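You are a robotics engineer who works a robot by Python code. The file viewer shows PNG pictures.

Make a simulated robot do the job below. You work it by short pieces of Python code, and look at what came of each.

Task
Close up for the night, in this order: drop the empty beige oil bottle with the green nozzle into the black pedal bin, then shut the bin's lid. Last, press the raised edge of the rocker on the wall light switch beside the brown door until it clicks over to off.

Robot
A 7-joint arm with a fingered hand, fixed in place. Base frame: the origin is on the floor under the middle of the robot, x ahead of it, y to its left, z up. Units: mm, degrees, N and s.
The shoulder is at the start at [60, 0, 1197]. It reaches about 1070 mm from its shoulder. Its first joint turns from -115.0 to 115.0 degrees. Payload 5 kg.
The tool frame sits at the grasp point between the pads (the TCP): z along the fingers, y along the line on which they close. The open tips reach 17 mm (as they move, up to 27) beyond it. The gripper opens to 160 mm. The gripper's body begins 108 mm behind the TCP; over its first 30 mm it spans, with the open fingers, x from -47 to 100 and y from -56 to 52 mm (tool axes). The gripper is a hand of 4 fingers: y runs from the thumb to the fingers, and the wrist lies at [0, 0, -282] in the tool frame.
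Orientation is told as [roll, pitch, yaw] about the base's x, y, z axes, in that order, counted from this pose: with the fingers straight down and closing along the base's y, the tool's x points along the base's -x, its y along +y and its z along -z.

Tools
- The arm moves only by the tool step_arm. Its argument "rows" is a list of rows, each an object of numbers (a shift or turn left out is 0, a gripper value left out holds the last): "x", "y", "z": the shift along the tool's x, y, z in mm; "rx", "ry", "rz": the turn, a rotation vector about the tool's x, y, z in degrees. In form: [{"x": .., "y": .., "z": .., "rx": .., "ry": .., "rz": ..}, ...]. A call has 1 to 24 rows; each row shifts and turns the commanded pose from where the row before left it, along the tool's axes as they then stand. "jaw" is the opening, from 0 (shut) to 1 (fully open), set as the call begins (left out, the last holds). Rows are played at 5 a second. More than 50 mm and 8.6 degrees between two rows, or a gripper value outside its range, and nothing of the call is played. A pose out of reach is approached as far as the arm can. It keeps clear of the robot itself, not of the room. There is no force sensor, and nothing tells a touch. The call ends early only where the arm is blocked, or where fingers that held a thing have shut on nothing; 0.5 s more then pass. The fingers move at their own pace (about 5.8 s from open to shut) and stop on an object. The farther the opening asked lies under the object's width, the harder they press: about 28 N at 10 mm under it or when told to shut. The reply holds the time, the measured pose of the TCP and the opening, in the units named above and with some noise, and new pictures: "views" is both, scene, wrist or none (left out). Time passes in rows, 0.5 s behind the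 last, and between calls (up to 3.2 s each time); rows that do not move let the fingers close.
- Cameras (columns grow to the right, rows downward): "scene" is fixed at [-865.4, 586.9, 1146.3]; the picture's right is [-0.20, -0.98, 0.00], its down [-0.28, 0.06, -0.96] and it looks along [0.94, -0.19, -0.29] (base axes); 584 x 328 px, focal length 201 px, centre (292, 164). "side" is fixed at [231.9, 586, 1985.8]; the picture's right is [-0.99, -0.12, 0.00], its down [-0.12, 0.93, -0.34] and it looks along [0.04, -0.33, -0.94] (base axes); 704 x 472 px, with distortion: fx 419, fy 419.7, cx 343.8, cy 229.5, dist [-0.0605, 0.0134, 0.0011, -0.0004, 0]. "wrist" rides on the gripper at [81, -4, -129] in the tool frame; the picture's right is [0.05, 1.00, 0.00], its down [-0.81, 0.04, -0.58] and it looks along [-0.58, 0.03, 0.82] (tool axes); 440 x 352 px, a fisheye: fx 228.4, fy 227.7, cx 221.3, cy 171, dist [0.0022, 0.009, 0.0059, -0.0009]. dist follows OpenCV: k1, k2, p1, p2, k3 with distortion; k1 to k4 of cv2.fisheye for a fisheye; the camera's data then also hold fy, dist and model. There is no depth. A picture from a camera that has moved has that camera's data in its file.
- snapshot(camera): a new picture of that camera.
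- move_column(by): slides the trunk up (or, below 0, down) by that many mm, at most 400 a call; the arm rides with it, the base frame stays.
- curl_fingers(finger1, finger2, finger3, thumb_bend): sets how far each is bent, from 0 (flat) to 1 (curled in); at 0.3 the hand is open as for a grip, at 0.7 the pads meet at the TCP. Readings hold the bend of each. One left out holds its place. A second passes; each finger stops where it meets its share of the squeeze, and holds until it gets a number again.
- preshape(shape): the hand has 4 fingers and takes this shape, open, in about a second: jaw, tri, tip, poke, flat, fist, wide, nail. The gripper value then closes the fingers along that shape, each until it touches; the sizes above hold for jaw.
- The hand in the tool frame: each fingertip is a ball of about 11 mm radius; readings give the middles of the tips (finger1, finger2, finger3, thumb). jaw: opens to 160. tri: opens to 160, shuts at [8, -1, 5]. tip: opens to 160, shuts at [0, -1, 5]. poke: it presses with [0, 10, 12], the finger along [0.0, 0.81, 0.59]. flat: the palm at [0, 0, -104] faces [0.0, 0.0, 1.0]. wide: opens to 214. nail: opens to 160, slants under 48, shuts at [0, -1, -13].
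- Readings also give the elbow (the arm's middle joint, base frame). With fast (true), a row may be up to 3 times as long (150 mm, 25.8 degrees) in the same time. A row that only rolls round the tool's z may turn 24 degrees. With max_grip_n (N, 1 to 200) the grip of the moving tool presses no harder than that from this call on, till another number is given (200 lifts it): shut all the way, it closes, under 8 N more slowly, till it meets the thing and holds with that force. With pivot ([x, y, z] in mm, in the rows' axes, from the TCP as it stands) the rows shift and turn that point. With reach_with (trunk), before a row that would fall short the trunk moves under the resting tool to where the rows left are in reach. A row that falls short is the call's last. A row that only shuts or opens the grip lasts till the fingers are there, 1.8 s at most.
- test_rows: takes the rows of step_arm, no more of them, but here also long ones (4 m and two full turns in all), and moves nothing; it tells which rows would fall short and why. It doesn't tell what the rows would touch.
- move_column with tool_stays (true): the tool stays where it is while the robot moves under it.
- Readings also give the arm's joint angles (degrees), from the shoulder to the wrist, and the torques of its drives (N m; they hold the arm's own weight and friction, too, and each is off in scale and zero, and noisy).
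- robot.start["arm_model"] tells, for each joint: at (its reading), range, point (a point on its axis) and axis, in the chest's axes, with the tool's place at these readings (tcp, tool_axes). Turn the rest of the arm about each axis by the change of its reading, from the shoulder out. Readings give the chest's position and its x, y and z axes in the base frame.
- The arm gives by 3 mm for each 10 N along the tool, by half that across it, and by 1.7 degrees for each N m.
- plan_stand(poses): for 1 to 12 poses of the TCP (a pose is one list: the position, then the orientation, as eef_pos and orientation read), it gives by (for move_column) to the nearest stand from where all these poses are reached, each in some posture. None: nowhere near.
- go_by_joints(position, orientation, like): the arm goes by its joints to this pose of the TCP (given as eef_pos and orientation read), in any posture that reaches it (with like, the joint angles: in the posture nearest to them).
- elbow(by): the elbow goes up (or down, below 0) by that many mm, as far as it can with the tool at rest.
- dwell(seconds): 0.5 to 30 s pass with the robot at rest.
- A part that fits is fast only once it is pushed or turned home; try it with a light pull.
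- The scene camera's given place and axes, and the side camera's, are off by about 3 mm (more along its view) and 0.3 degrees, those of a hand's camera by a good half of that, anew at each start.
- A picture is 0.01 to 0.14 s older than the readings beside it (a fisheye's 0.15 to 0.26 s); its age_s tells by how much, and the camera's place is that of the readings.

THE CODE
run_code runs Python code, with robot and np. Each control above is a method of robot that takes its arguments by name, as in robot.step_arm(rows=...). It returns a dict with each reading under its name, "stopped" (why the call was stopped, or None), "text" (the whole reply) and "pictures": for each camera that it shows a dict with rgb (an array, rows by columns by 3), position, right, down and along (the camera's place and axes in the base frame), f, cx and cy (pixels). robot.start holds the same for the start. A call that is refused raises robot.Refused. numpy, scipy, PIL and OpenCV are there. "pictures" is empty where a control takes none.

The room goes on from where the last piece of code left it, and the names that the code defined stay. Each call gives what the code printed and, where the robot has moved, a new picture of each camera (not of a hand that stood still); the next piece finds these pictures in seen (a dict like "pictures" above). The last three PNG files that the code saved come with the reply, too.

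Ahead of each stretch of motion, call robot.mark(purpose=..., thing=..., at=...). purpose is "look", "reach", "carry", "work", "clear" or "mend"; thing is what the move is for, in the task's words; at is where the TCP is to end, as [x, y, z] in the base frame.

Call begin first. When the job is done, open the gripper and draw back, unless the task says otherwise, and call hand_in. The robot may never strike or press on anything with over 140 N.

Request:
begin()

```text
The code runs in /workdir/runs/start0.
clock: 0.0
eef_pos: [-50.1, 517.1, 1367.2]
orientation: [-0.1, 0.1, 0.0]
width: 160.0
shape: jaw
bend: [0.3, 0.3, 0.3, 0.3]
fingertips: [[30.1, 90.7, 7.0], [-0.1, 90.7, 6.2], [-30.2, 90.0, 5.8], [-1.1, -92.3, 3.7]]
joint angles: [-77.4, 18.1, 34.7, 66.5, -52.2, 121.7, -22.6]
joint torques: [-0.42, -20.83, 2.43, -11.71, 0.02, 0.0, 0.07]
elbow: [72.7, 153.3, 1554.6]
trunk travel left (down, up): [-806.0, 184.0]
chest position: [0.4, 0.1, 1195.5]
chest axes: [[1.0, 0.0004, 0.0], [-0.0004, 1.0, -0.0002], [0.0, 0.0002, 1.0]]
at 0 s; pictures: scene, wrist, side
```

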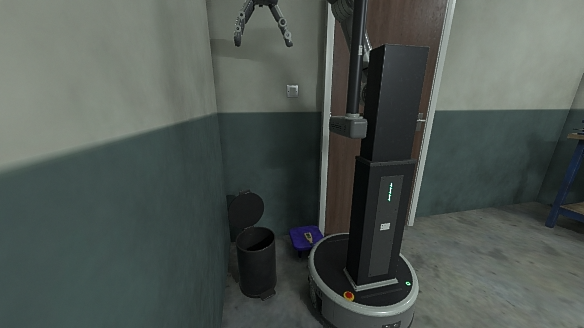

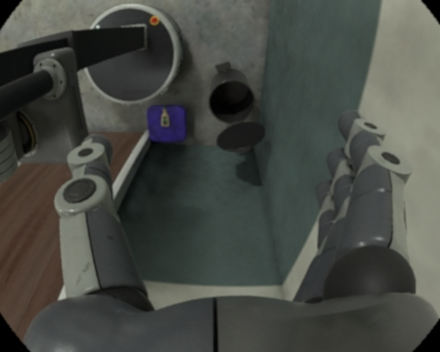

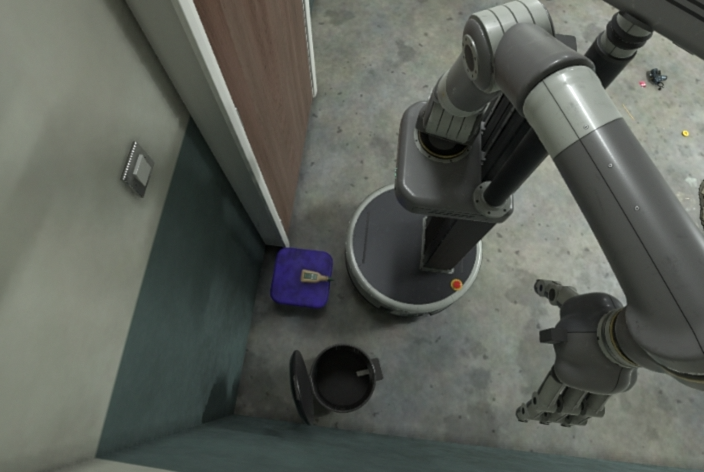

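```python
import cv2, json
from PIL import Image
s=robot.start
for k,v in s.items():
    if k not in('pictures',): print(k, v)
for c,p in s['pictures'].items():
    print(c,{k:v for k,v in p.items() if k!='rgb'}, p['rgb'].shape)
def crop(p,x0,y0,x1,y1,z,name,gamma=1.0):
    im=p['rgb'] if isinstance(p,dict) else p
    c=im[y0:y1,x0:x1].astype(np.float32)
    c=(255*(np.clip(c,0,255)/255)**gamma).astype(np.uint8)
    c=cv2.resize(c,None,fx=z,fy=z,interpolation=cv2.INTER_CUBIC)
    Image.fromarray(c).save(name)
P=s['pictures']
crop(P['side'],250,220,410,440,5,'a.png',0.7)
crop(P['scene'],210,170,350,310,7,'b.png',0.7)
crop(P['wrist'],130,50,280,170,7,'c.png',0.7)
```

```text
stopped None
text clock: 0.0
eef_pos: [-50.1, 517.1, 1367.2]
orientation: [-0.1, 0.1, 0.0]
width: 160.0
shape: jaw
bend: [0.3, 0.3, 0.3, 0.3]
fingertips: [[30.1, 90.7, 7.0], [-0.1, 90.7, 6.2], [-30.2, 90.0, 5.8], [-1.1, -92.3, 3.7]]
joint angles: [-77.4, 18.1, 34.7, 66.5, -52.2, 121.7, -22.6]
joint torques: [-0.42, -20.83, 2.43, -11.71, 0.02, 0.0, 0.07]
elbow: [72.7, 153.3, 1554.6]
trunk travel left (down, up): [-806.0, 184.0]
chest position: [0.4, 0.1, 1195.5]
chest axes: [[1.0, 0.0004, 0.0], [-0.0004, 1.0, -0.0002], [0.0, 0.0002, 1.0]]
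clock 0.0
eef_pos [-50.1, 517.1, 1367.2]
orientation [-0.1, 0.1, 0.0]
width 160.0
shape jaw
bend [0.3, 0.3, 0.3, 0.3]
fingertips [[30.1, 90.7, 7.0], [-0.1, 90.7, 6.2], [-30.2, 90.0, 5.8], [-1.1, -92.3, 3.7]]
joint angles [-77.4, 18.1, 34.7, 66.5, -52.2, 121.7, -22.6]
joint torques [-0.42, -20.83, 2.43, -11.71, 0.02, 0.0, 0.07]
elbow [72.7, 153.3, 1554.6]
trunk travel left (down, up) [-806.0, 184.0]
chest position [0.4, 0.1, 1195.5]
chest axes [[1.0, 0.0004, 0.0], [-0.0004, 1.0, -0.0002], [0.0, 0.0002, 1.0]]
arm_model {'at': [-77.42, 18.13, 34.72, 66.46, -52.19, 121.74, -22.56], 'range': [[-112.0, 112.0], [-18.0, 155.0], [-147.0, 147.0], [2.0, 147.0], [-164.0, 164.0], [-164.0, 164.0], [-172.0, 172.0]], 'point': [[60.0, -0.3, -99.9], [60.0, -0.3, 0.1], [67.9, 34.9, 110.4], [71.0, 152.2, 357.7], [38.4, 266.7, 414.4], [-48.9, 516.4, 453.2], [-48.9, 516.4, 383.2]], 'axis': [[0.0, 0.0002, -1.0], [-0.976, 0.2178, 0.0001], [0.0678, 0.3036, 0.9504], [-0.9201, -0.3494, 0.1772], [-0.3267, 0.9339, 0.1452], [-0.7998, 0.3335, -0.4992], [-0.001, 0.0007, -1.0]], 'slides': [False, False, False, False, False, False, False], 'tcp': [-49.1, 516.5, 171.5], 'tool_axes': [[-1.0, 0.0011, 0.001], [0.0011, 1.0, 0.0007], [-0.001, 0.0007, -1.0]]}
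scene {'position': array([-865.4,  586.9, 1146.3]), 'right': array([-0.2008, -0.9796,  0.    ]), 'down': array([-0.2801,  0.0574, -0.9582]), 'along': array([ 0.9387, -0.1924, -0.286 ]), 'f': 201.2, 'cx': 292.0, 'cy': 164.0, 'age_s': 0.084} (328, 584, 3)
wrist {'position': array([-129.1,  513.9, 1497.9]), 'right': array([-5.160e-02,  9.987e-01, -4.000e-04]), 'down': array([0.8155, 0.0424, 0.5773]), 'along': array([ 0.5766,  0.0294, -0.8165]), 'f': 228.4, 'cx': 221.3, 'cy': 171.0, 'fy': 227.7, 'dist': array([ 0.0022,  0.009 ,  0.0059, -0.0009]), 'model': 'fisheye', 'age_s': 0.192} (352, 440, 3)
side {'position': array([ 231.9,  586. , 1985.8]), 'right': array([-0.9924, -0.1228,  0.    ]), 'down': array([-0.1156,  0.9348, -0.3357]), 'along': array([ 0.0412, -0.3332, -0.942 ]), 'f': 419.0, 'cx': 343.8, 'cy': 229.5, 'fy': 419.7, 'dist': array([-0.0605,  0.0134,  0.0011, -0.0004,  0.    ]), 'model': 'radial', 'age_s': 0.059} (472, 704, 3)
at 0 s; pictures: a.png, b.png, c.png
```

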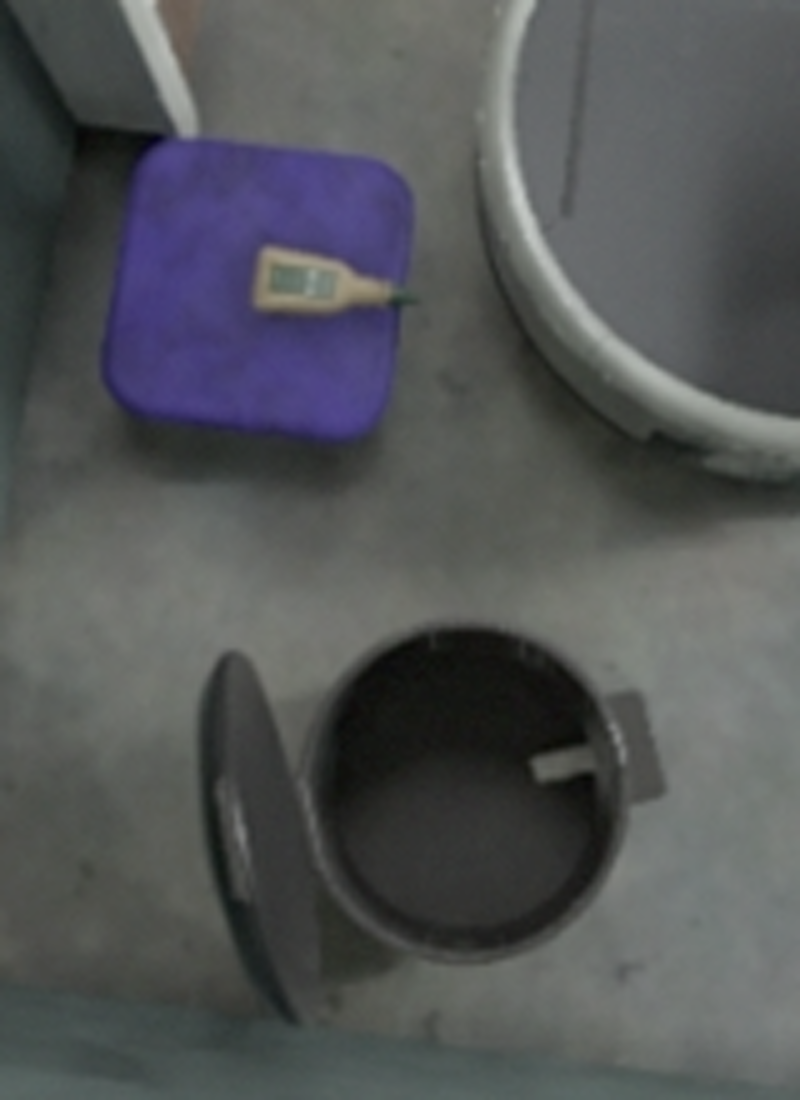

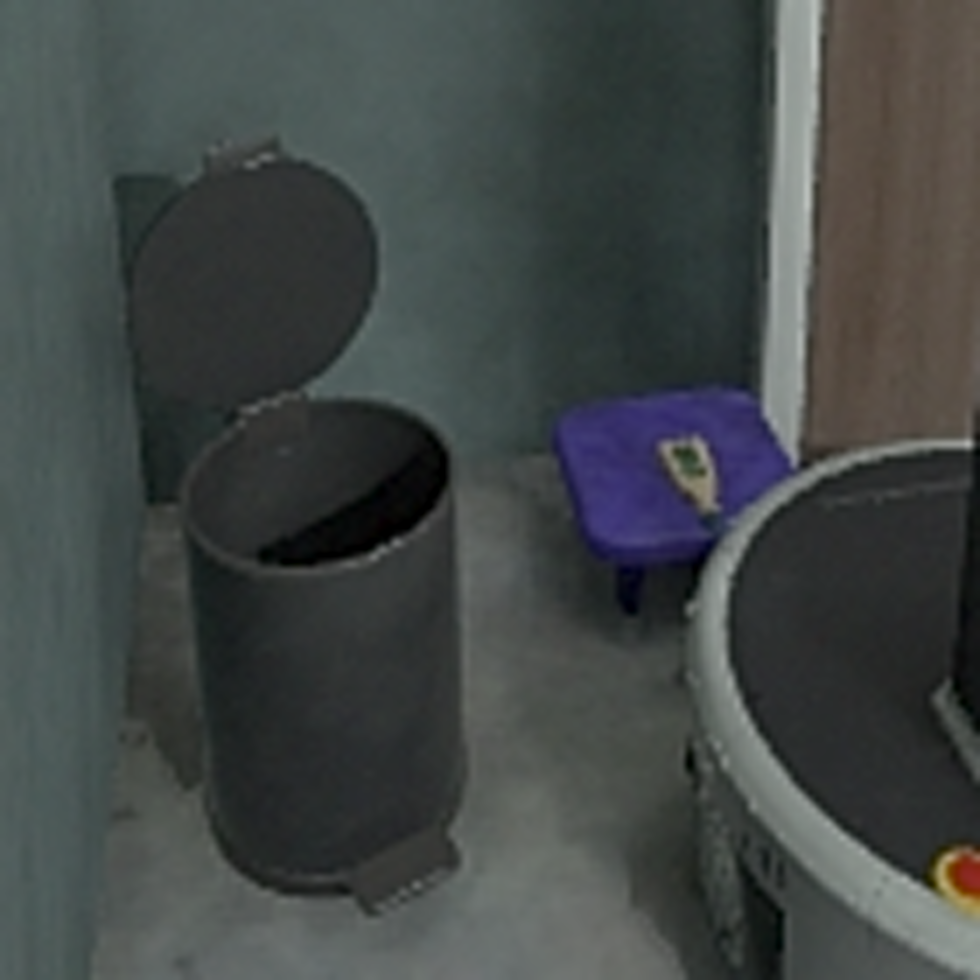

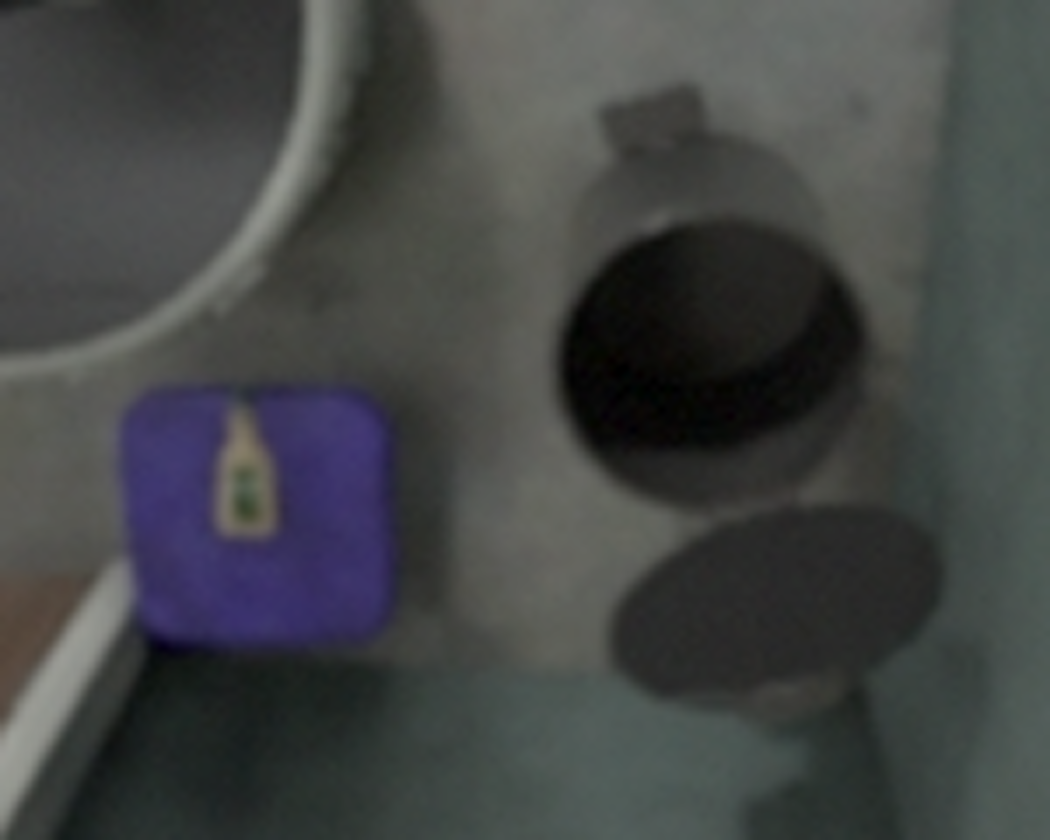

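```python
from scipy.spatial.transform import Rotation as Rot
from scipy.optimize import least_squares
np.set_printoptions(precision=1,suppress=True)
def avg(cam,n=6):
    ims=[];ps=[]
    for i in range(n):
        r=robot.snapshot(camera=cam); p=r['pictures'][cam]; ims.append(p['rgb'].astype(np.float32)); ps.append(p)
    p=dict(p); p['rgb']=np.mean(ims,0)
    for k in('position','right','down','along'): p[k]=np.mean([q[k] for q in ps],0)
    return p
def camR(p):
    M=np.array([p['right'],p['down'],p['along']],float)
    U,_,V=np.linalg.svd(M); return U@V
def proj(p,X):
    X=np.atleast_2d(np.array(X,float)); c=(X-p['position'])@camR(p).T
    fx=p['f'];fy=p.get('fy',fx);m=p.get('model')
    if m=='fisheye':
        r=np.hypot(c[:,0],c[:,1]);th=np.arctan2(r,c[:,2]);k=p['dist']
        td=th*(1+k[0]*th**2+k[1]*th**4+k[2]*th**6+k[3]*th**8)
        x=c[:,0]/np.maximum(r,1e-9)*td;y=c[:,1]/np.maximum(r,1e-9)*td
    else:
        x=c[:,0]/c[:,2];y=c[:,1]/c[:,2]
        if m=='radial':
            k1,k2,p1,p2,k3=p['dist'];r2=x*x+y*y;g=1+k1*r2+k2*r2**2+k3*r2**3
            x,y=x*g+2*p1*x*y+p2*(r2+2*x*x),y*g+p1*(r2+2*y*y)+2*p2*x*y
    return np.c_[fx*x+p['cx'],fy*y+p['cy']]
def ray(p,uv):
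    fx=p['f'];fy=p.get('fy',fx);m=p.get('model')
    K=np.array([[fx,0,p['cx']],[0,fy,p['cy']],[0,0,1.]])
    x=(uv[0]-p['cx'])/fx;y=(uv[1]-p['cy'])/fy
    if m=='fisheye':
        td=np.hypot(x,y);k=p['dist'];th=td
        for i in range(30): th=td/(1+k[0]*th**2+k[1]*th**4+k[2]*th**6+k[3]*th**8)
        d=np.array([x/td*np.sin(th),y/td*np.sin(th),np.cos(th)])
    elif m=='radial':
        q=cv2.undistortPoints(np.array([[uv]],float),K,np.array(p['dist']))[0,0];d=np.array([q[0],q[1],1])
    else: d=np.array([x,y,1])
    d=camR(p).T@d; return d/np.linalg.norm(d)
def tri(*obs):
    A=np.zeros((3,3));b=np.zeros(3)
    for p,uv in obs:
        d=ray(p,uv);M=np.eye(3)-np.outer(d,d);A+=M;b+=M@p['position']
    X=np.linalg.solve(A,b)
    r=least_squares(lambda X:np.concatenate([proj(p,X)[0]-uv for p,uv in obs]),X)
    return r.x,r.fun
def onplane(p,uv,val,ax=2):
    d=ray(p,uv);return p['position']+d*(val-p['position'][ax])/d[ax]
def U(x0,y0,z): return lambda u,v:np.array([x0+(u+.5)/z-.5,y0+(v+.5)/z-.5])
A0={c:avg(c) for c in('scene','side','wrist')}
crop(A0['side'],105,125,175,210,12,'a.png',0.8)
crop(A0['scene'],275,75,310,108,24,'b.png',0.8)
crop(A0['side'],265,240,345,320,12,'c.png',0.7)
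print(robot.snapshot(camera='side')['text'])
```

```text
taken
at 0 s; pictures: a.png, b.png, c.png
```

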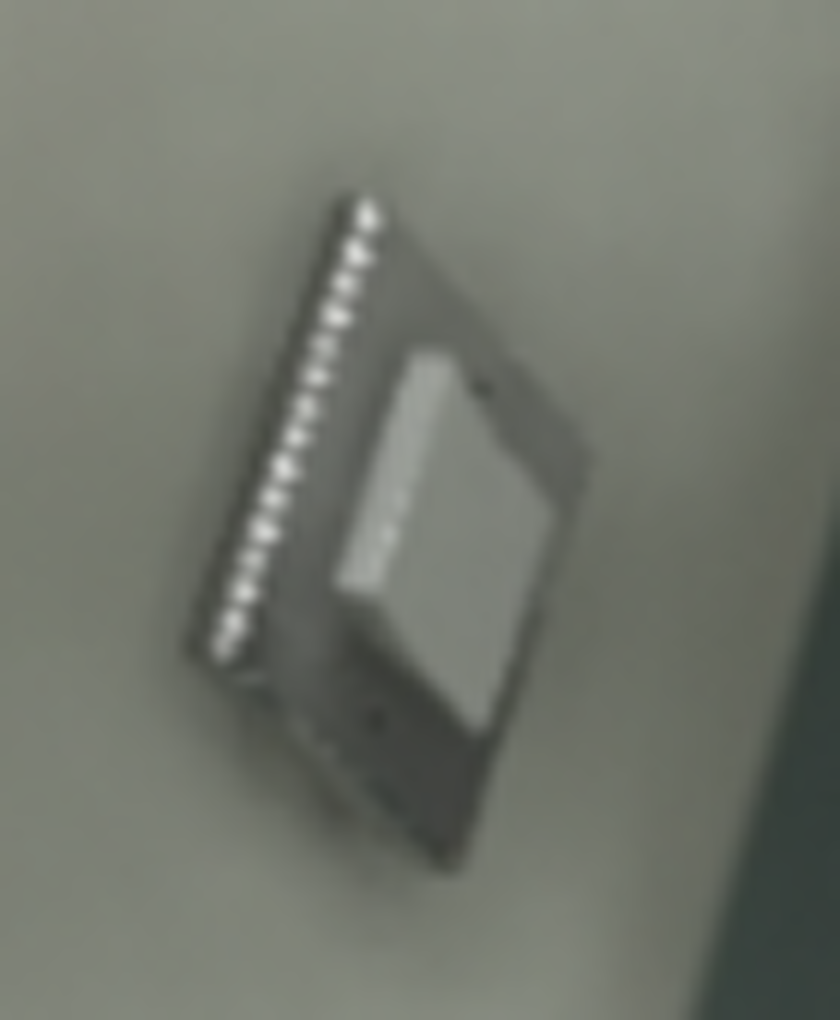

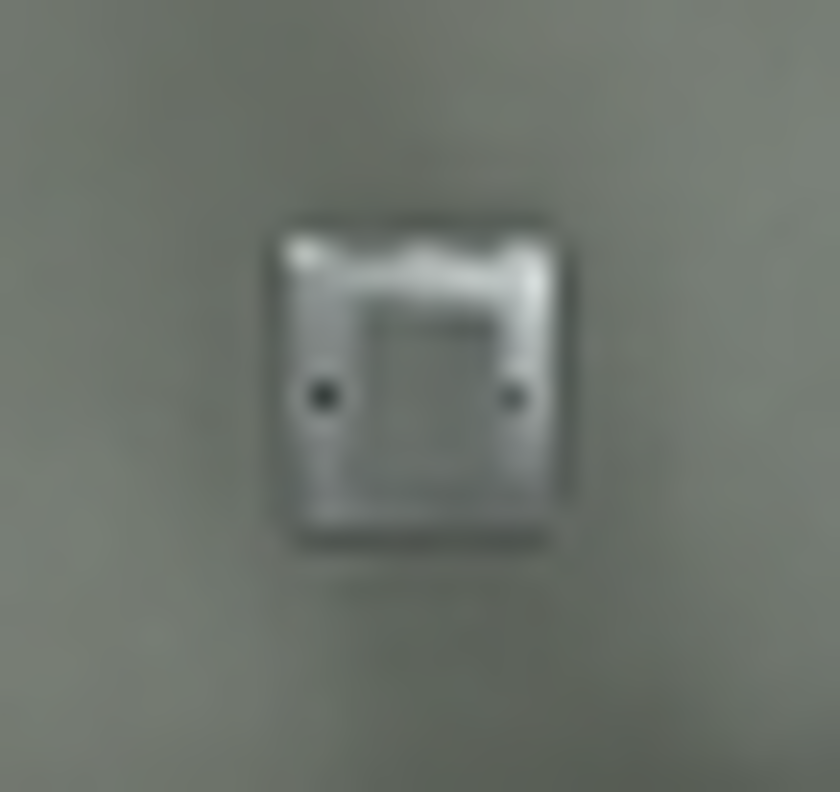

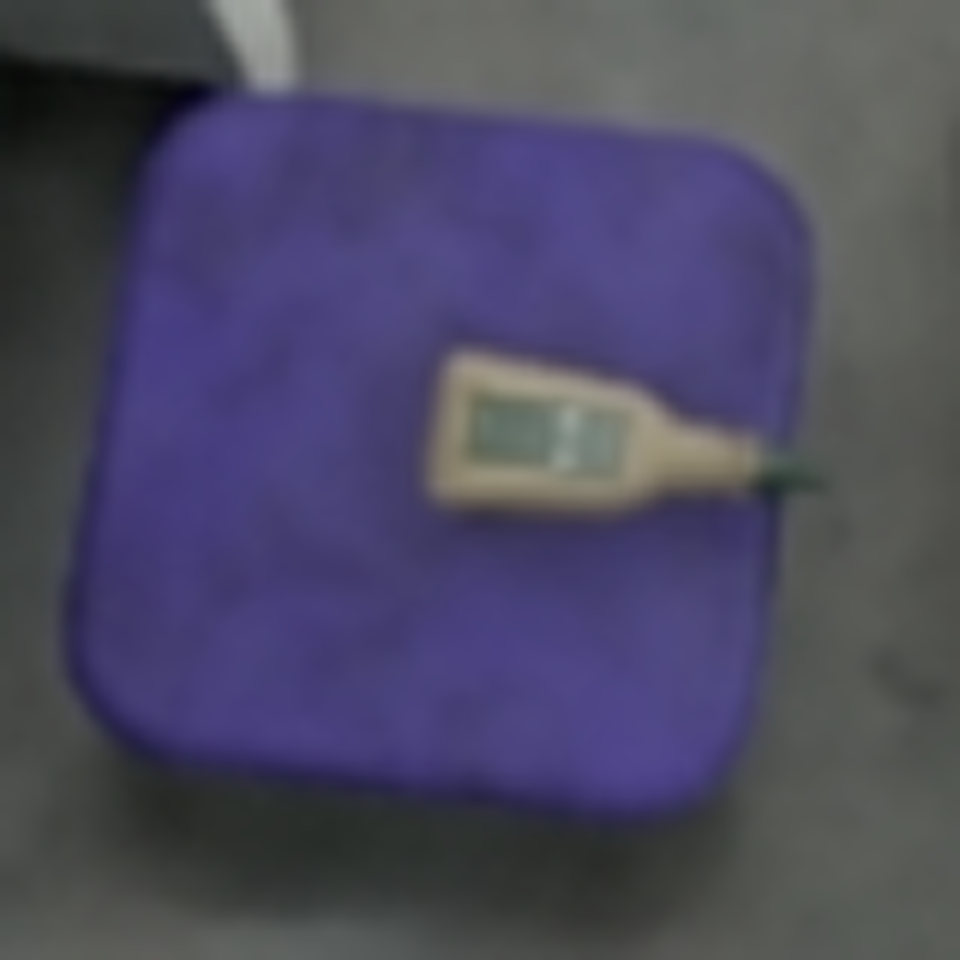

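```python
S,D,W=A0['scene'],A0['side'],A0['wrist']
ud=U(105,125,12);us=U(275,75,24)
print('screw L',tri((D,ud(377,717)),(S,us(323,395))))
print('screw R',tri((D,ud(484,388)),(S,us(512,397))))
print('TL',tri((D,ud(222,660)),(S,us(285,240))))
print('TR',tri((D,ud(372,197)),(S,us(557,243))))
print('BL',tri((D,ud(460,875)),(S,us(290,535))))
print('BR',tri((D,ud(597,455)),(S,us(557,535))))
crop(S,282,218,332,262,20,'a.png',0.7)
crop(W,140,98,195,150,18,'b.png',0.7)
```

```text
screw L (array([ 686.3,  280.5, 1242.8]), array([-0.2,  0.7,  2.5, -0.6]))
screw R (array([ 685.5,  219.3, 1244. ]), array([-0.3,  0.7,  2.7, -0.8]))
TL (array([ 686.9,  292. , 1287.2]), array([-0.2,  0.6,  2.5, -0.6]))
TR (array([ 687.3,  208.7, 1288.2]), array([-0.2,  0.6,  2.2, -0.7]))
BL (array([ 688. ,  291.1, 1201.6]), array([-0.2,  0.7,  2.4, -0.6]))
BR (array([ 686.6,  209. , 1202.2]), array([-0.2,  0.6,  2.1, -0.6]))
at 0 s; pictures: a.png, b.png
```

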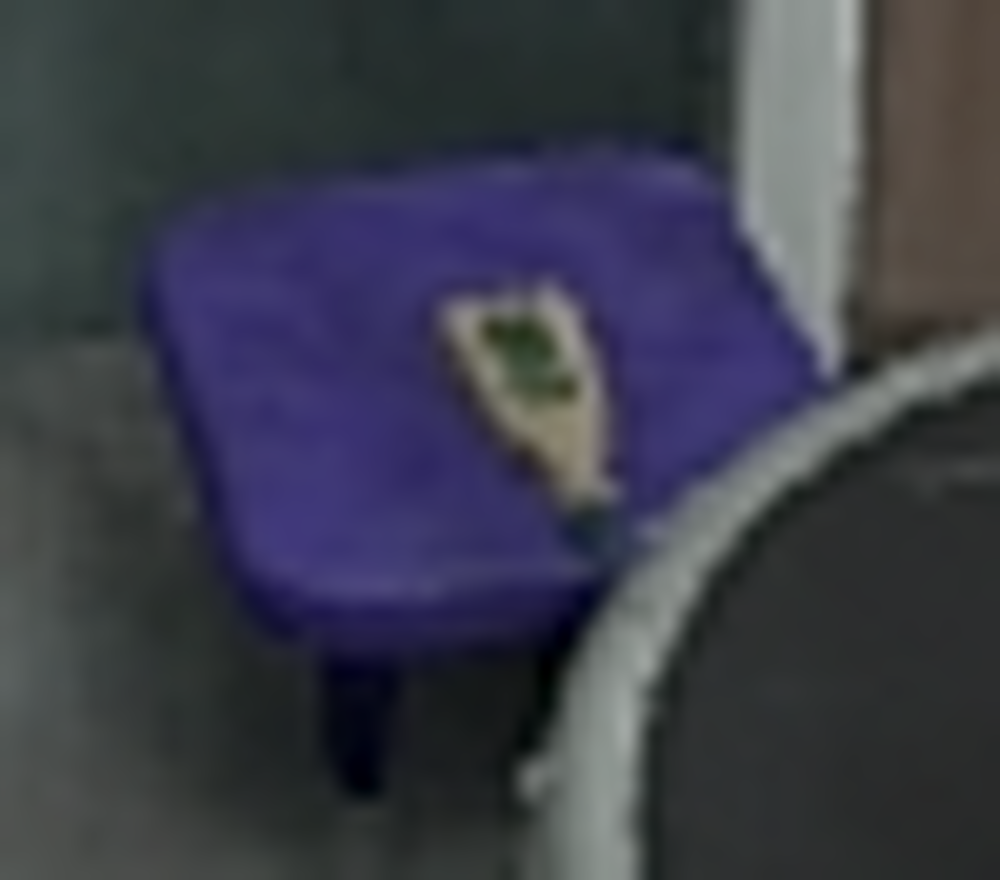

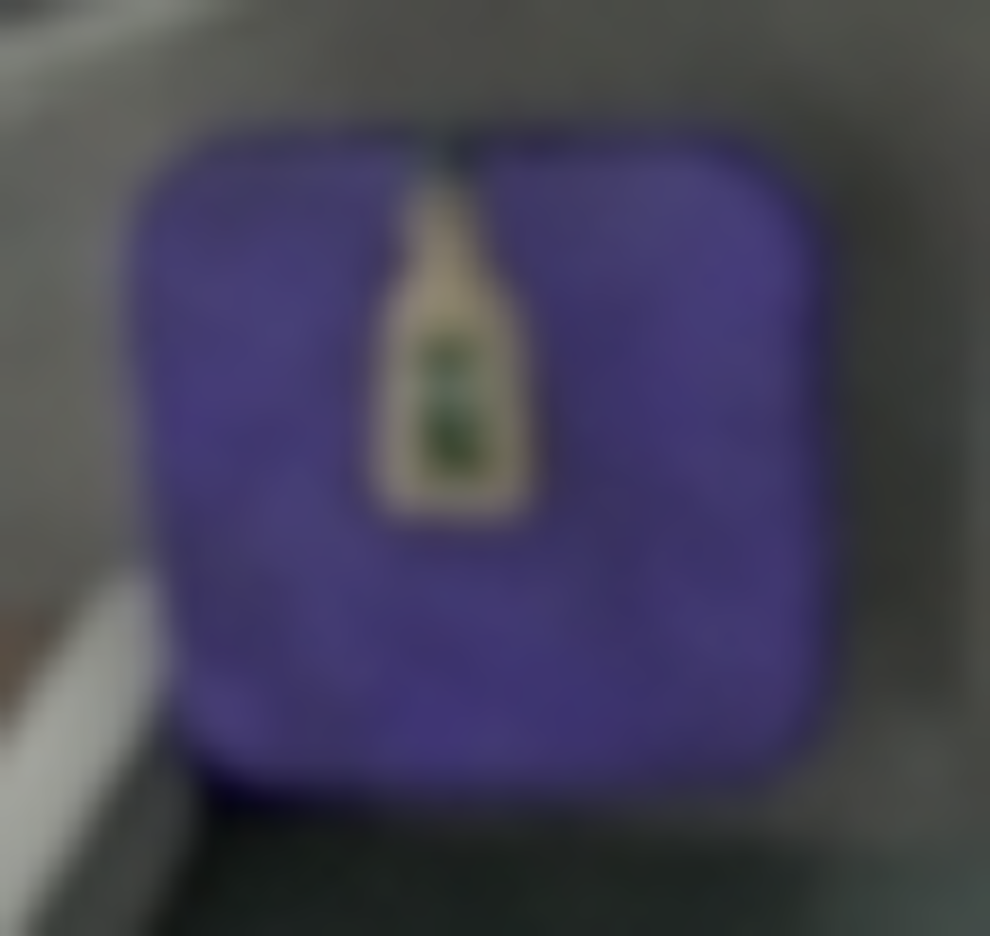

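```python
ud2=U(265,240,12);us2=U(282,218,20);uw2=U(140,98,18)
print('label',tri((D,ud2(545,435)),(S,us2(530,357)),(W,uw2(452,405))))
print('neck end',tri((D,ud2(755,467)),(S,us2(588,503)),(W,uw2(440,180))))
print('bottom',tri((D,ud2(442,428)),(S,us2(498,295)),(W,uw2(455,520))))
print('label DW',tri((D,ud2(545,435)),(W,uw2(452,405))))
crop(S,218,182,288,306,8,'a.png',0.55)
crop(D,280,335,395,435,9,'b.png',0.55)
crop(W,200,55,275,160,10,'c.png',0.55)
```

```text
label (array([435.1, 179.2, 158.6]), array([-0.2,  0.8,  1.6, -0.3,  0. ,  0. ]))
neck end (array([355.6, 179.1, 149.9]), array([ 0. ,  0.8,  1.6, -0.1,  0.3,  0.5]))
bottom (array([474.2, 181.1, 162.8]), array([-0.5,  0.6,  1.6, -0.6,  0.4, -0.6]))
label DW (array([434.8, 176.4, 158.6]), array([-0.1,  0.3, -0.4, -0. ]))
at 0 s; pictures: a.png, b.png, c.png
```

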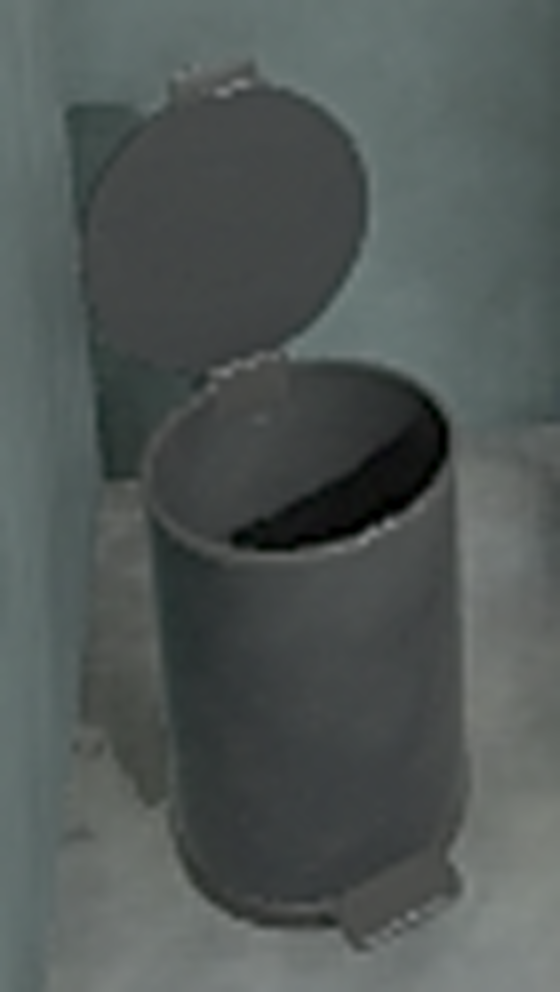

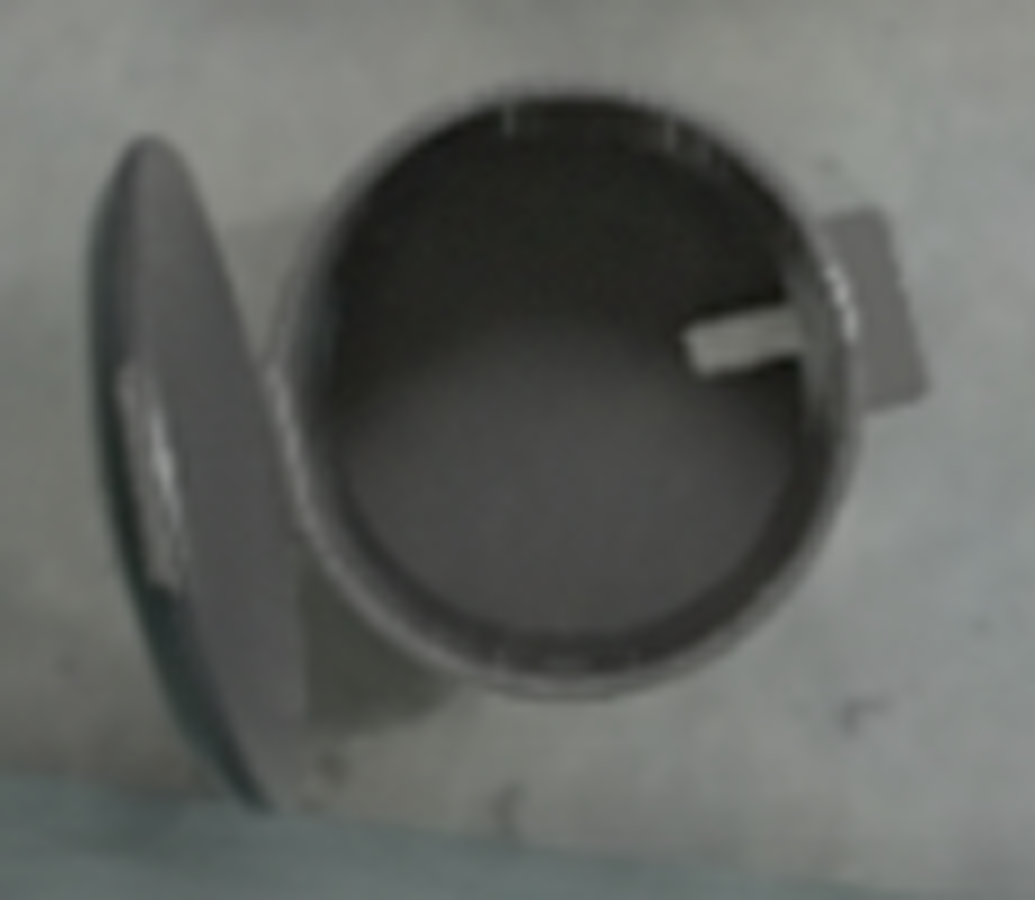

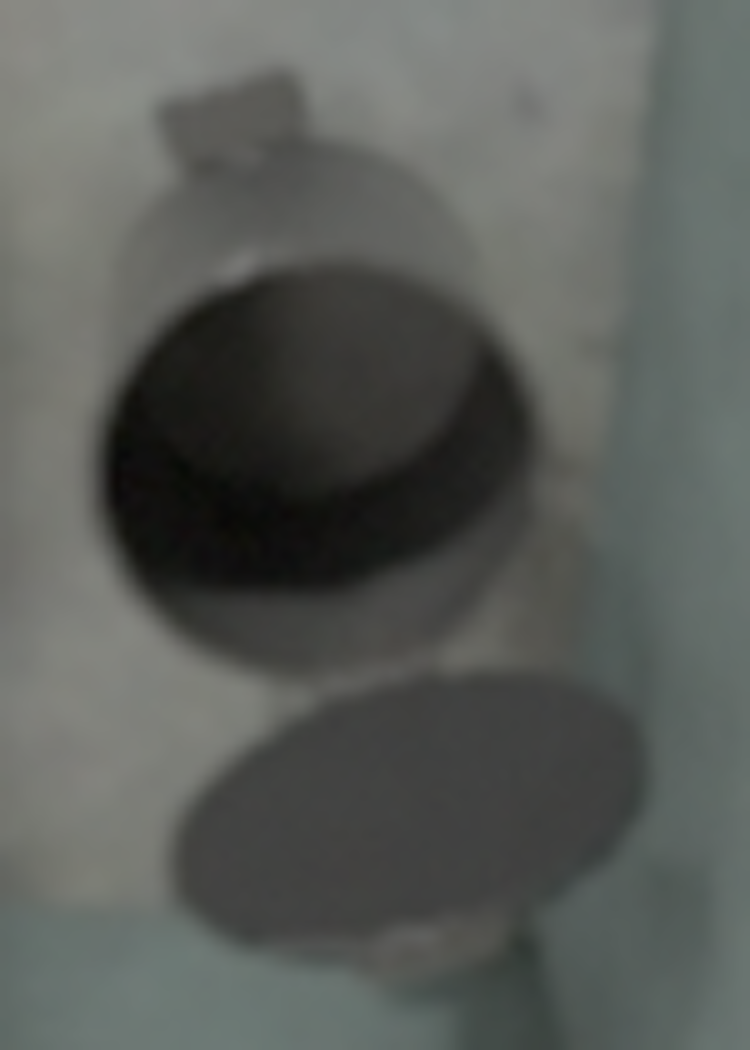

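```python
crop(S,180,0,480,328,4,'a.png',0.7)
crop(D,0,0,704,472,2.2,'b.png',0.7)
crop(W,0,0,440,352,3,'c.png',0.7)
```

```text
at 0 s; pictures: a.png, b.png, c.png
```

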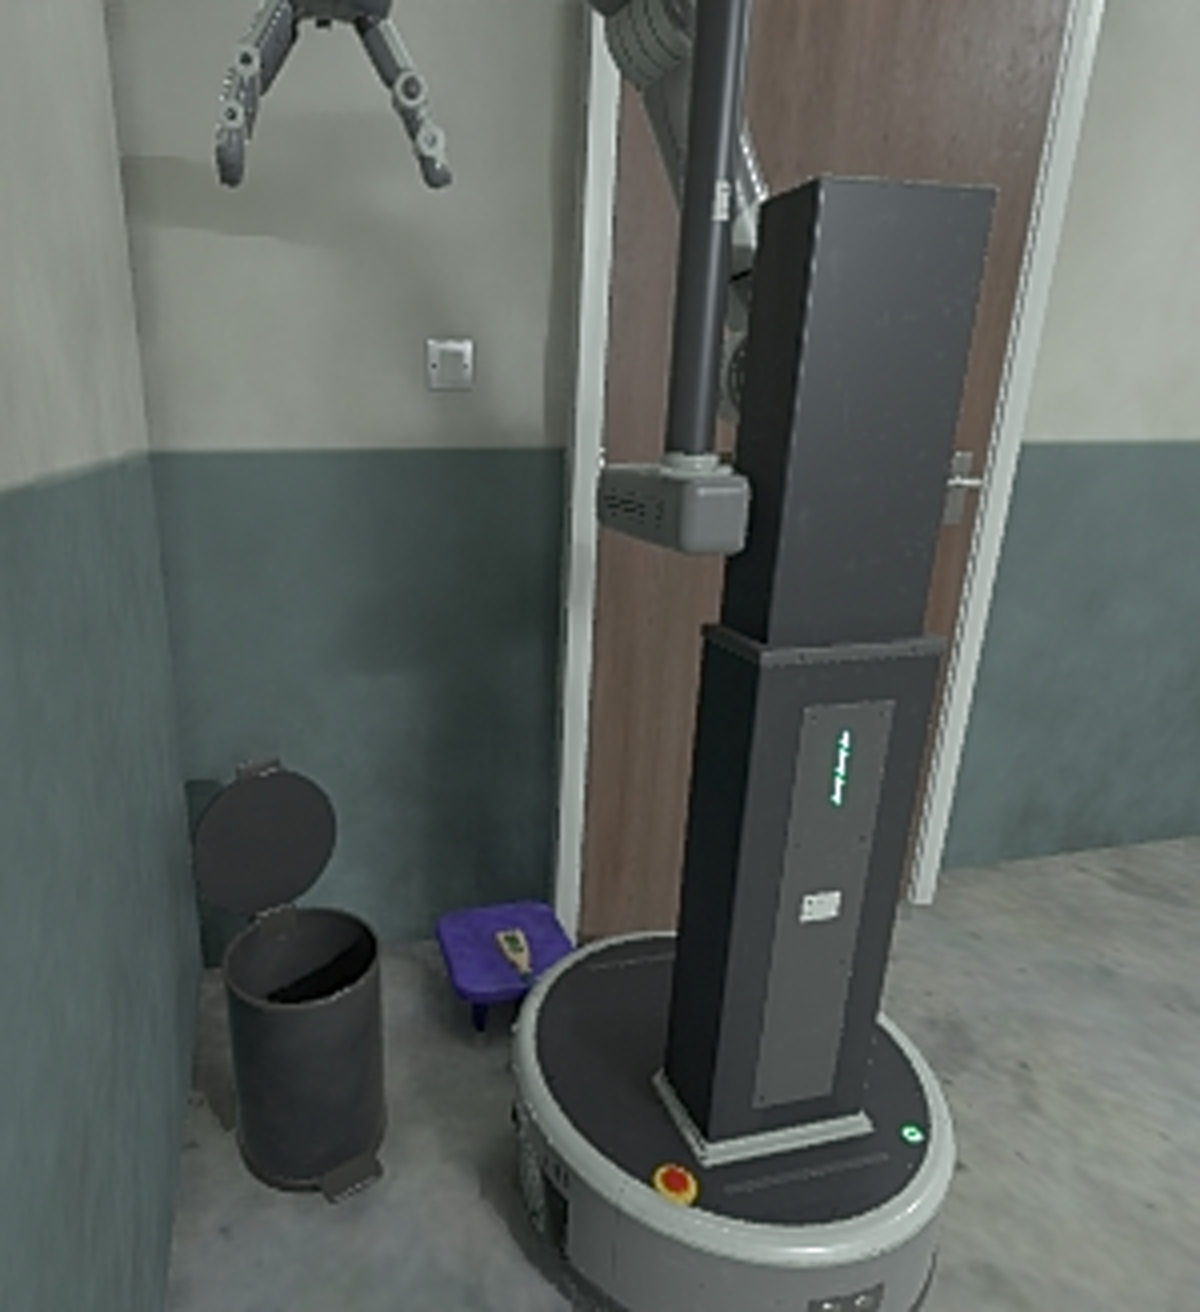

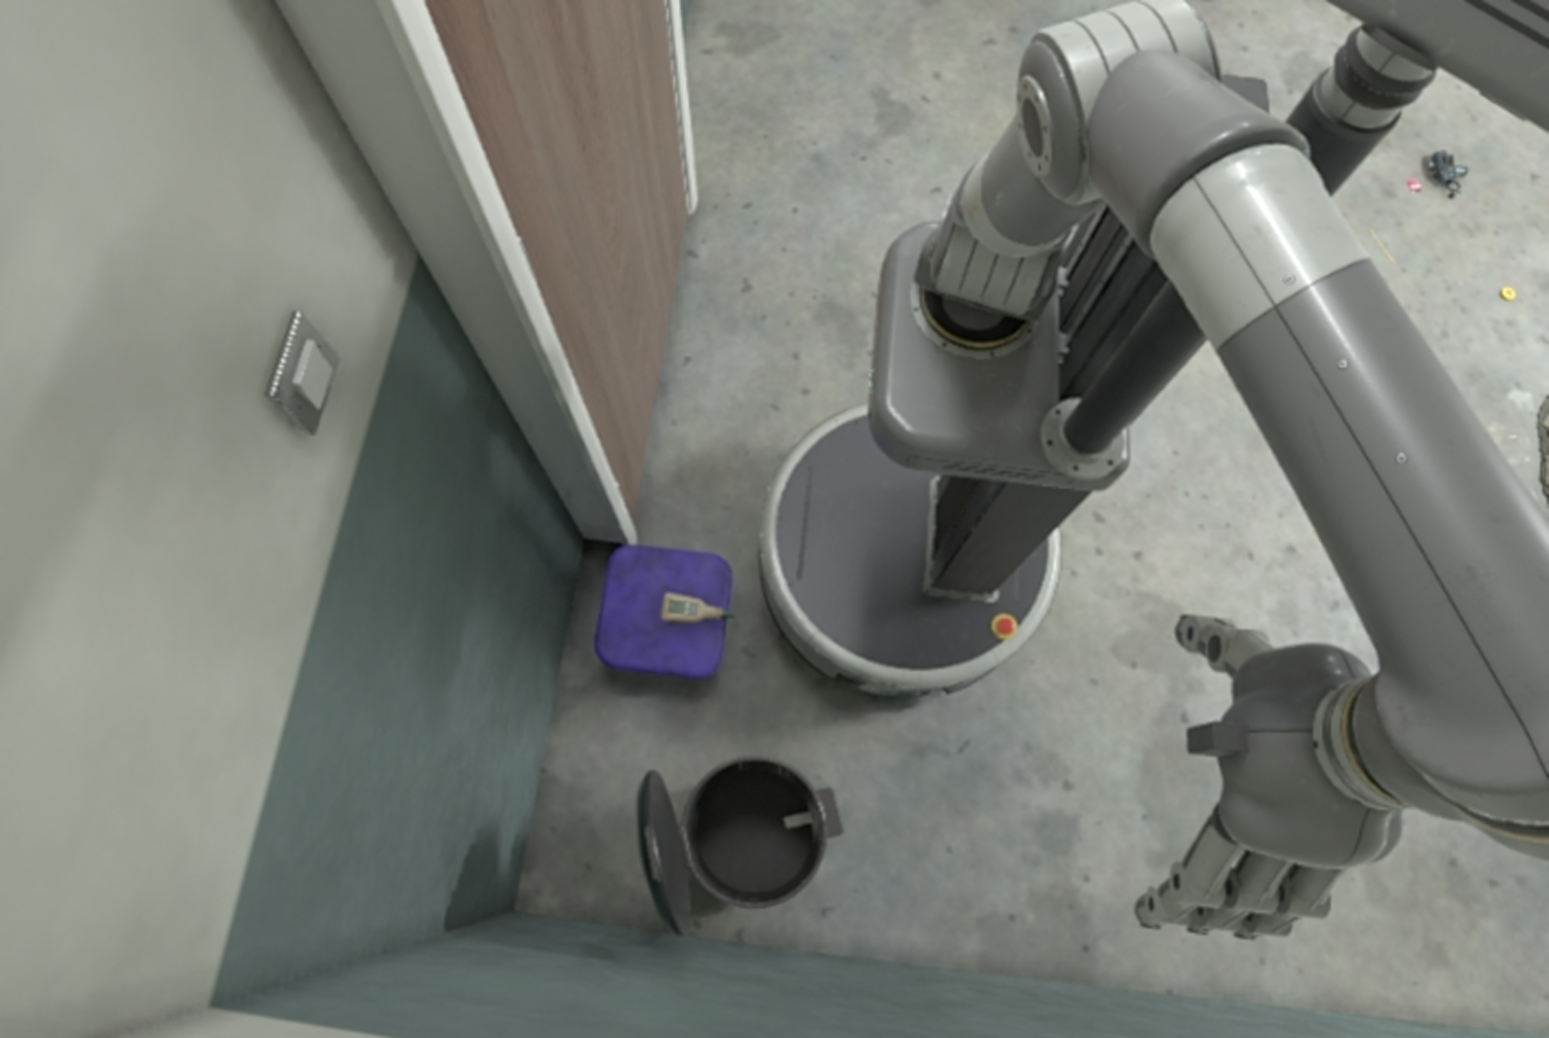

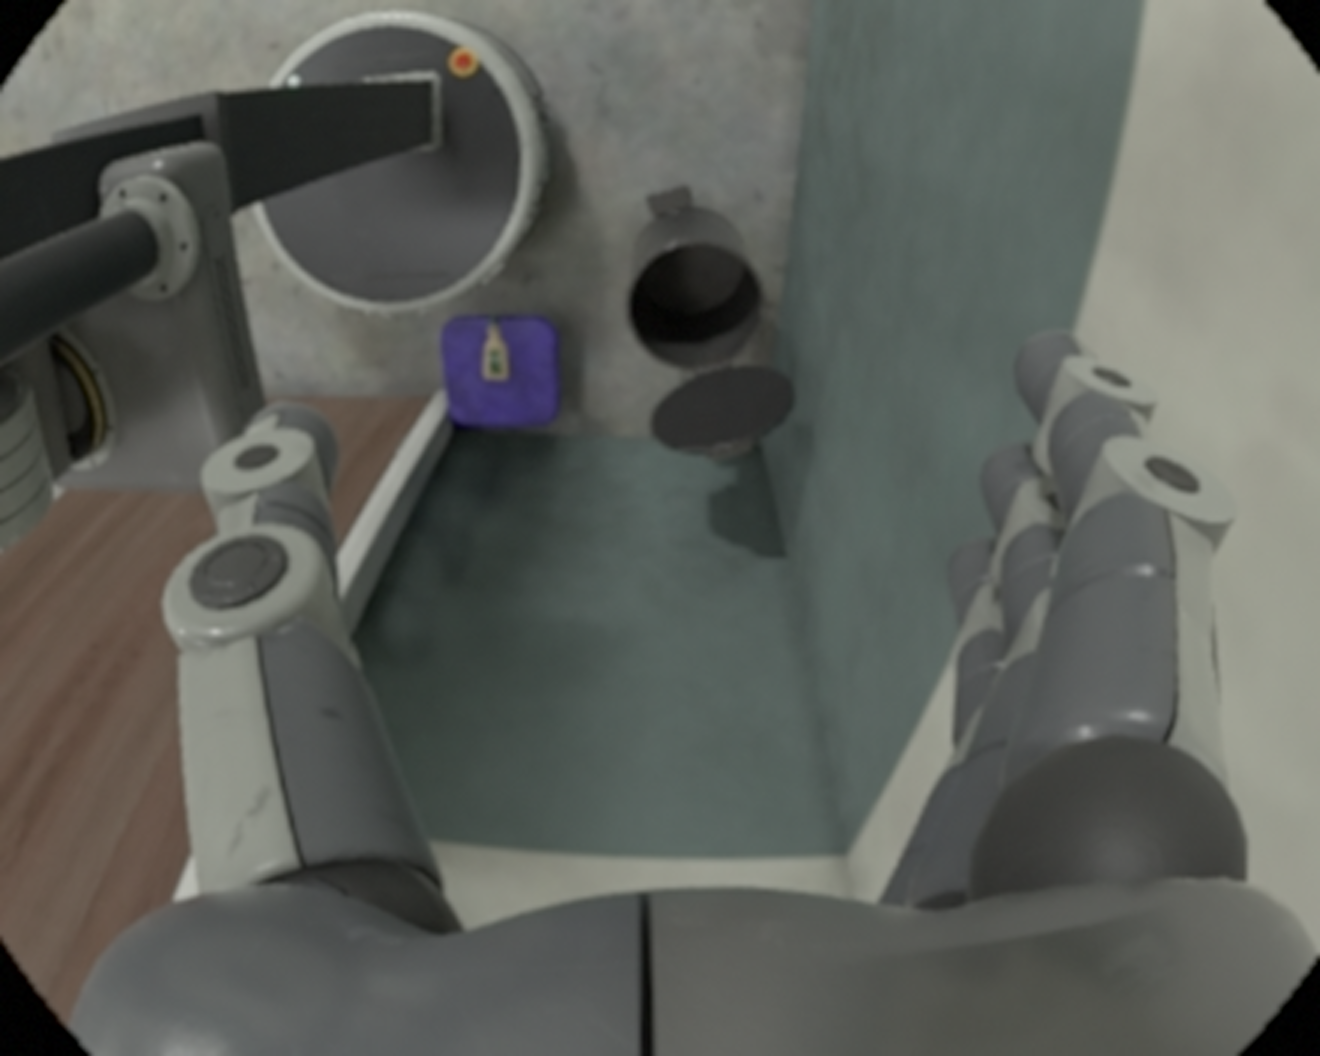

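```python
uf=U(0,0,2.2);usf=U(180,0,4);uwf=U(0,0,3)
for n,uv in dict(corner=(515,910),leftwall=(1000,972),leftwall2=(1540,1028),wall_door=(585,541),frame=(635,543),door=(650,440),door2=(686,240),wall=(550,740)).items():
    print(n,onplane(D,uf(*uv),0))
print('dado corner',tri((D,uf(212,1006)),(S,usf(150,452)),(W,uwf(848,855))))
print('estop',tri((D,uf(1004,627)),(S,usf(676,1181)),(W,uwf(463,61))))
us3=U(218,182,8);ud3=U(280,335,9);uw3=U(200,55,10)
print('tab',tri((D,ud3(148,475)),(S,us3(212,70)),(W,uw3(445,960))))
print('tab +y',tri((D,ud3(170,590)),(S,us3(170,78))))
print('tab -y',tri((D,ud3(128,362)),(S,us3(253,62))))
print('hinge',tri((D,ud3(287,450)),(S,us3(248,365)),(W,uw3(378,680))))
print('pedal a',tri((D,ud3(928,390)),(S,us3(362,948)),(W,uw3(295,65))))
print('pedal b',tri((D,ud3(882,205)),(S,us3(462,895)),(W,uw3(155,110))))
rim={'D':[ud3(*q) for q in [(570,82),(862,390),(570,703),(275,390),(775,175),(365,175),(775,612),(360,605)]],
 'S':[us3(*q) for q in [(143,485),(260,563),(455,435),(340,358),(400,520),(180,545),(420,378),(175,415)]],
 'W':[uw3(*q) for q in [(97,470),(535,440),(320,680),(330,255),(170,630),(480,600)]]}
C={'D':D,'S':S,'W':W}
tt=np.linspace(0,2*np.pi,1440)
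def circ(c,r,e1=np.array([1.,0,0]),e2=np.array([0,1.,0])): return np.array(c)+r*(np.cos(tt)[:,None]*e1+np.sin(tt)[:,None]*e2)
def res(x):
    o=[]
    for k,pts in rim.items():
        q=proj(C[k],circ(x[:3],x[3]))
        if k=='S': q=q-[1.8,-0.3]
        o+= [np.min(np.linalg.norm(q-p,axis=1)) for p in pts]
    return o
r=least_squares(res,[240,540,330,125],diff_step=1e-3);print('rim',r.x,np.array(r.fun))
lid={'D':[ud3(*q) for q in [(150,135),(200,210),(250,350),(290,520),(305,700),(280,805),(215,720),(122,250)]],
 'S':[us3(*q) for q in [(368,205),(80,255),(270,85),(330,115),(120,150),(120,345),(185,372),(330,310)]],
 'W':[uw3(*q) for q in [(170,865),(648,770),(500,672),(280,725),(240,945),(600,865),(600,695),(200,790)]]}
def lidax(yaw,ang):
    b=np.array([np.cos(np.radians(yaw)),np.sin(np.radians(yaw)),0]);h=np.array([-b[1],b[0],0])
    e=-b*np.cos(np.radians(ang))+np.array([0,0,1])*np.sin(np.radians(ang));return h,e
def res2(x):
    o=[];h,e=lidax(x[4],x[5])
    for k,pts in lid.items():
        q=proj(C[k],circ(x[:3],x[3],h,e))
        if k=='S': q=q-[1.8,-0.3]
        o+= [np.min(np.linalg.norm(q-p,axis=1)) for p in pts]
    return o
r2=least_squares(res2,[380,590,470,130,20,95],diff_step=1e-3);print('lid',r2.x,np.array(r2.fun))
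```

```text
corner [694.2 794.6   0. ]
leftwall [-275.5  789.9    0. ]
leftwall2 [-1362.8   783.      0. ]
wall_door [694.1  15.6   0. ]
frame [580.9   6.3   0. ]
door [ 588.2 -247.4   -0. ]
door2 [ 588.  -810.6   -0. ]
wall [687.6 457.1   0. ]
dado corner (array([ 692.1,  796.8, 1094.2]), array([-0.2,  0.7,  2.3, -1.1, -0.5, -1. ]))
estop (array([-188.2,  166. ,  266.9]), array([-0.2,  0.7,  0.8, -0.2,  0. ,  0.1]))
tab (array([375.6, 636.5, 611.9]), array([-0.4,  1.7,  2.1, -0.6, -1.2, -0.6]))
tab +y (array([361.9, 669.9, 610. ]), array([-0.1,  0.9,  2. , -0. ]))
tab -y (array([388.3, 599.4, 607.1]), array([-0.2,  1.3,  2.8, -0.1]))
hinge (array([348.7, 626. , 351.3]), array([-0.5,  0.8,  1.7, -0.5,  0.2, -0.8]))
pedal a (array([ 62.1, 568.3,  33.4]), array([-0.3,  0.9,  0.8, -0.1, -0.5, -0.3]))
pedal b (array([ 94.1, 484.9,  29.5]), array([-0.6,  1.2,  1.6, -0.3, -0.1, -0.7]))
rim [236.4 584.3 341.1 120.9] [0.5 0.3 0.4 0.1 0.2 0.2 0.3 0.3 0.2 0.6 0.2 0.4 0.5 1.1 0.7 0.  1.1 1.
 0.5 1.1 0.2 0.7]
lid [365.1 630.9 473.2 123.5  20.   96. ] [0.7 0.2 0.2 0.7 0.5 0.7 0.8 0.2 0.1 0.2 0.3 0.5 0.2 0.5 0.4 0.4 0.4 0.3
 0.8 0.6 0.3 1.2 0.5 0.6]
at 0 s; pictures: none, as the robot has not moved
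```

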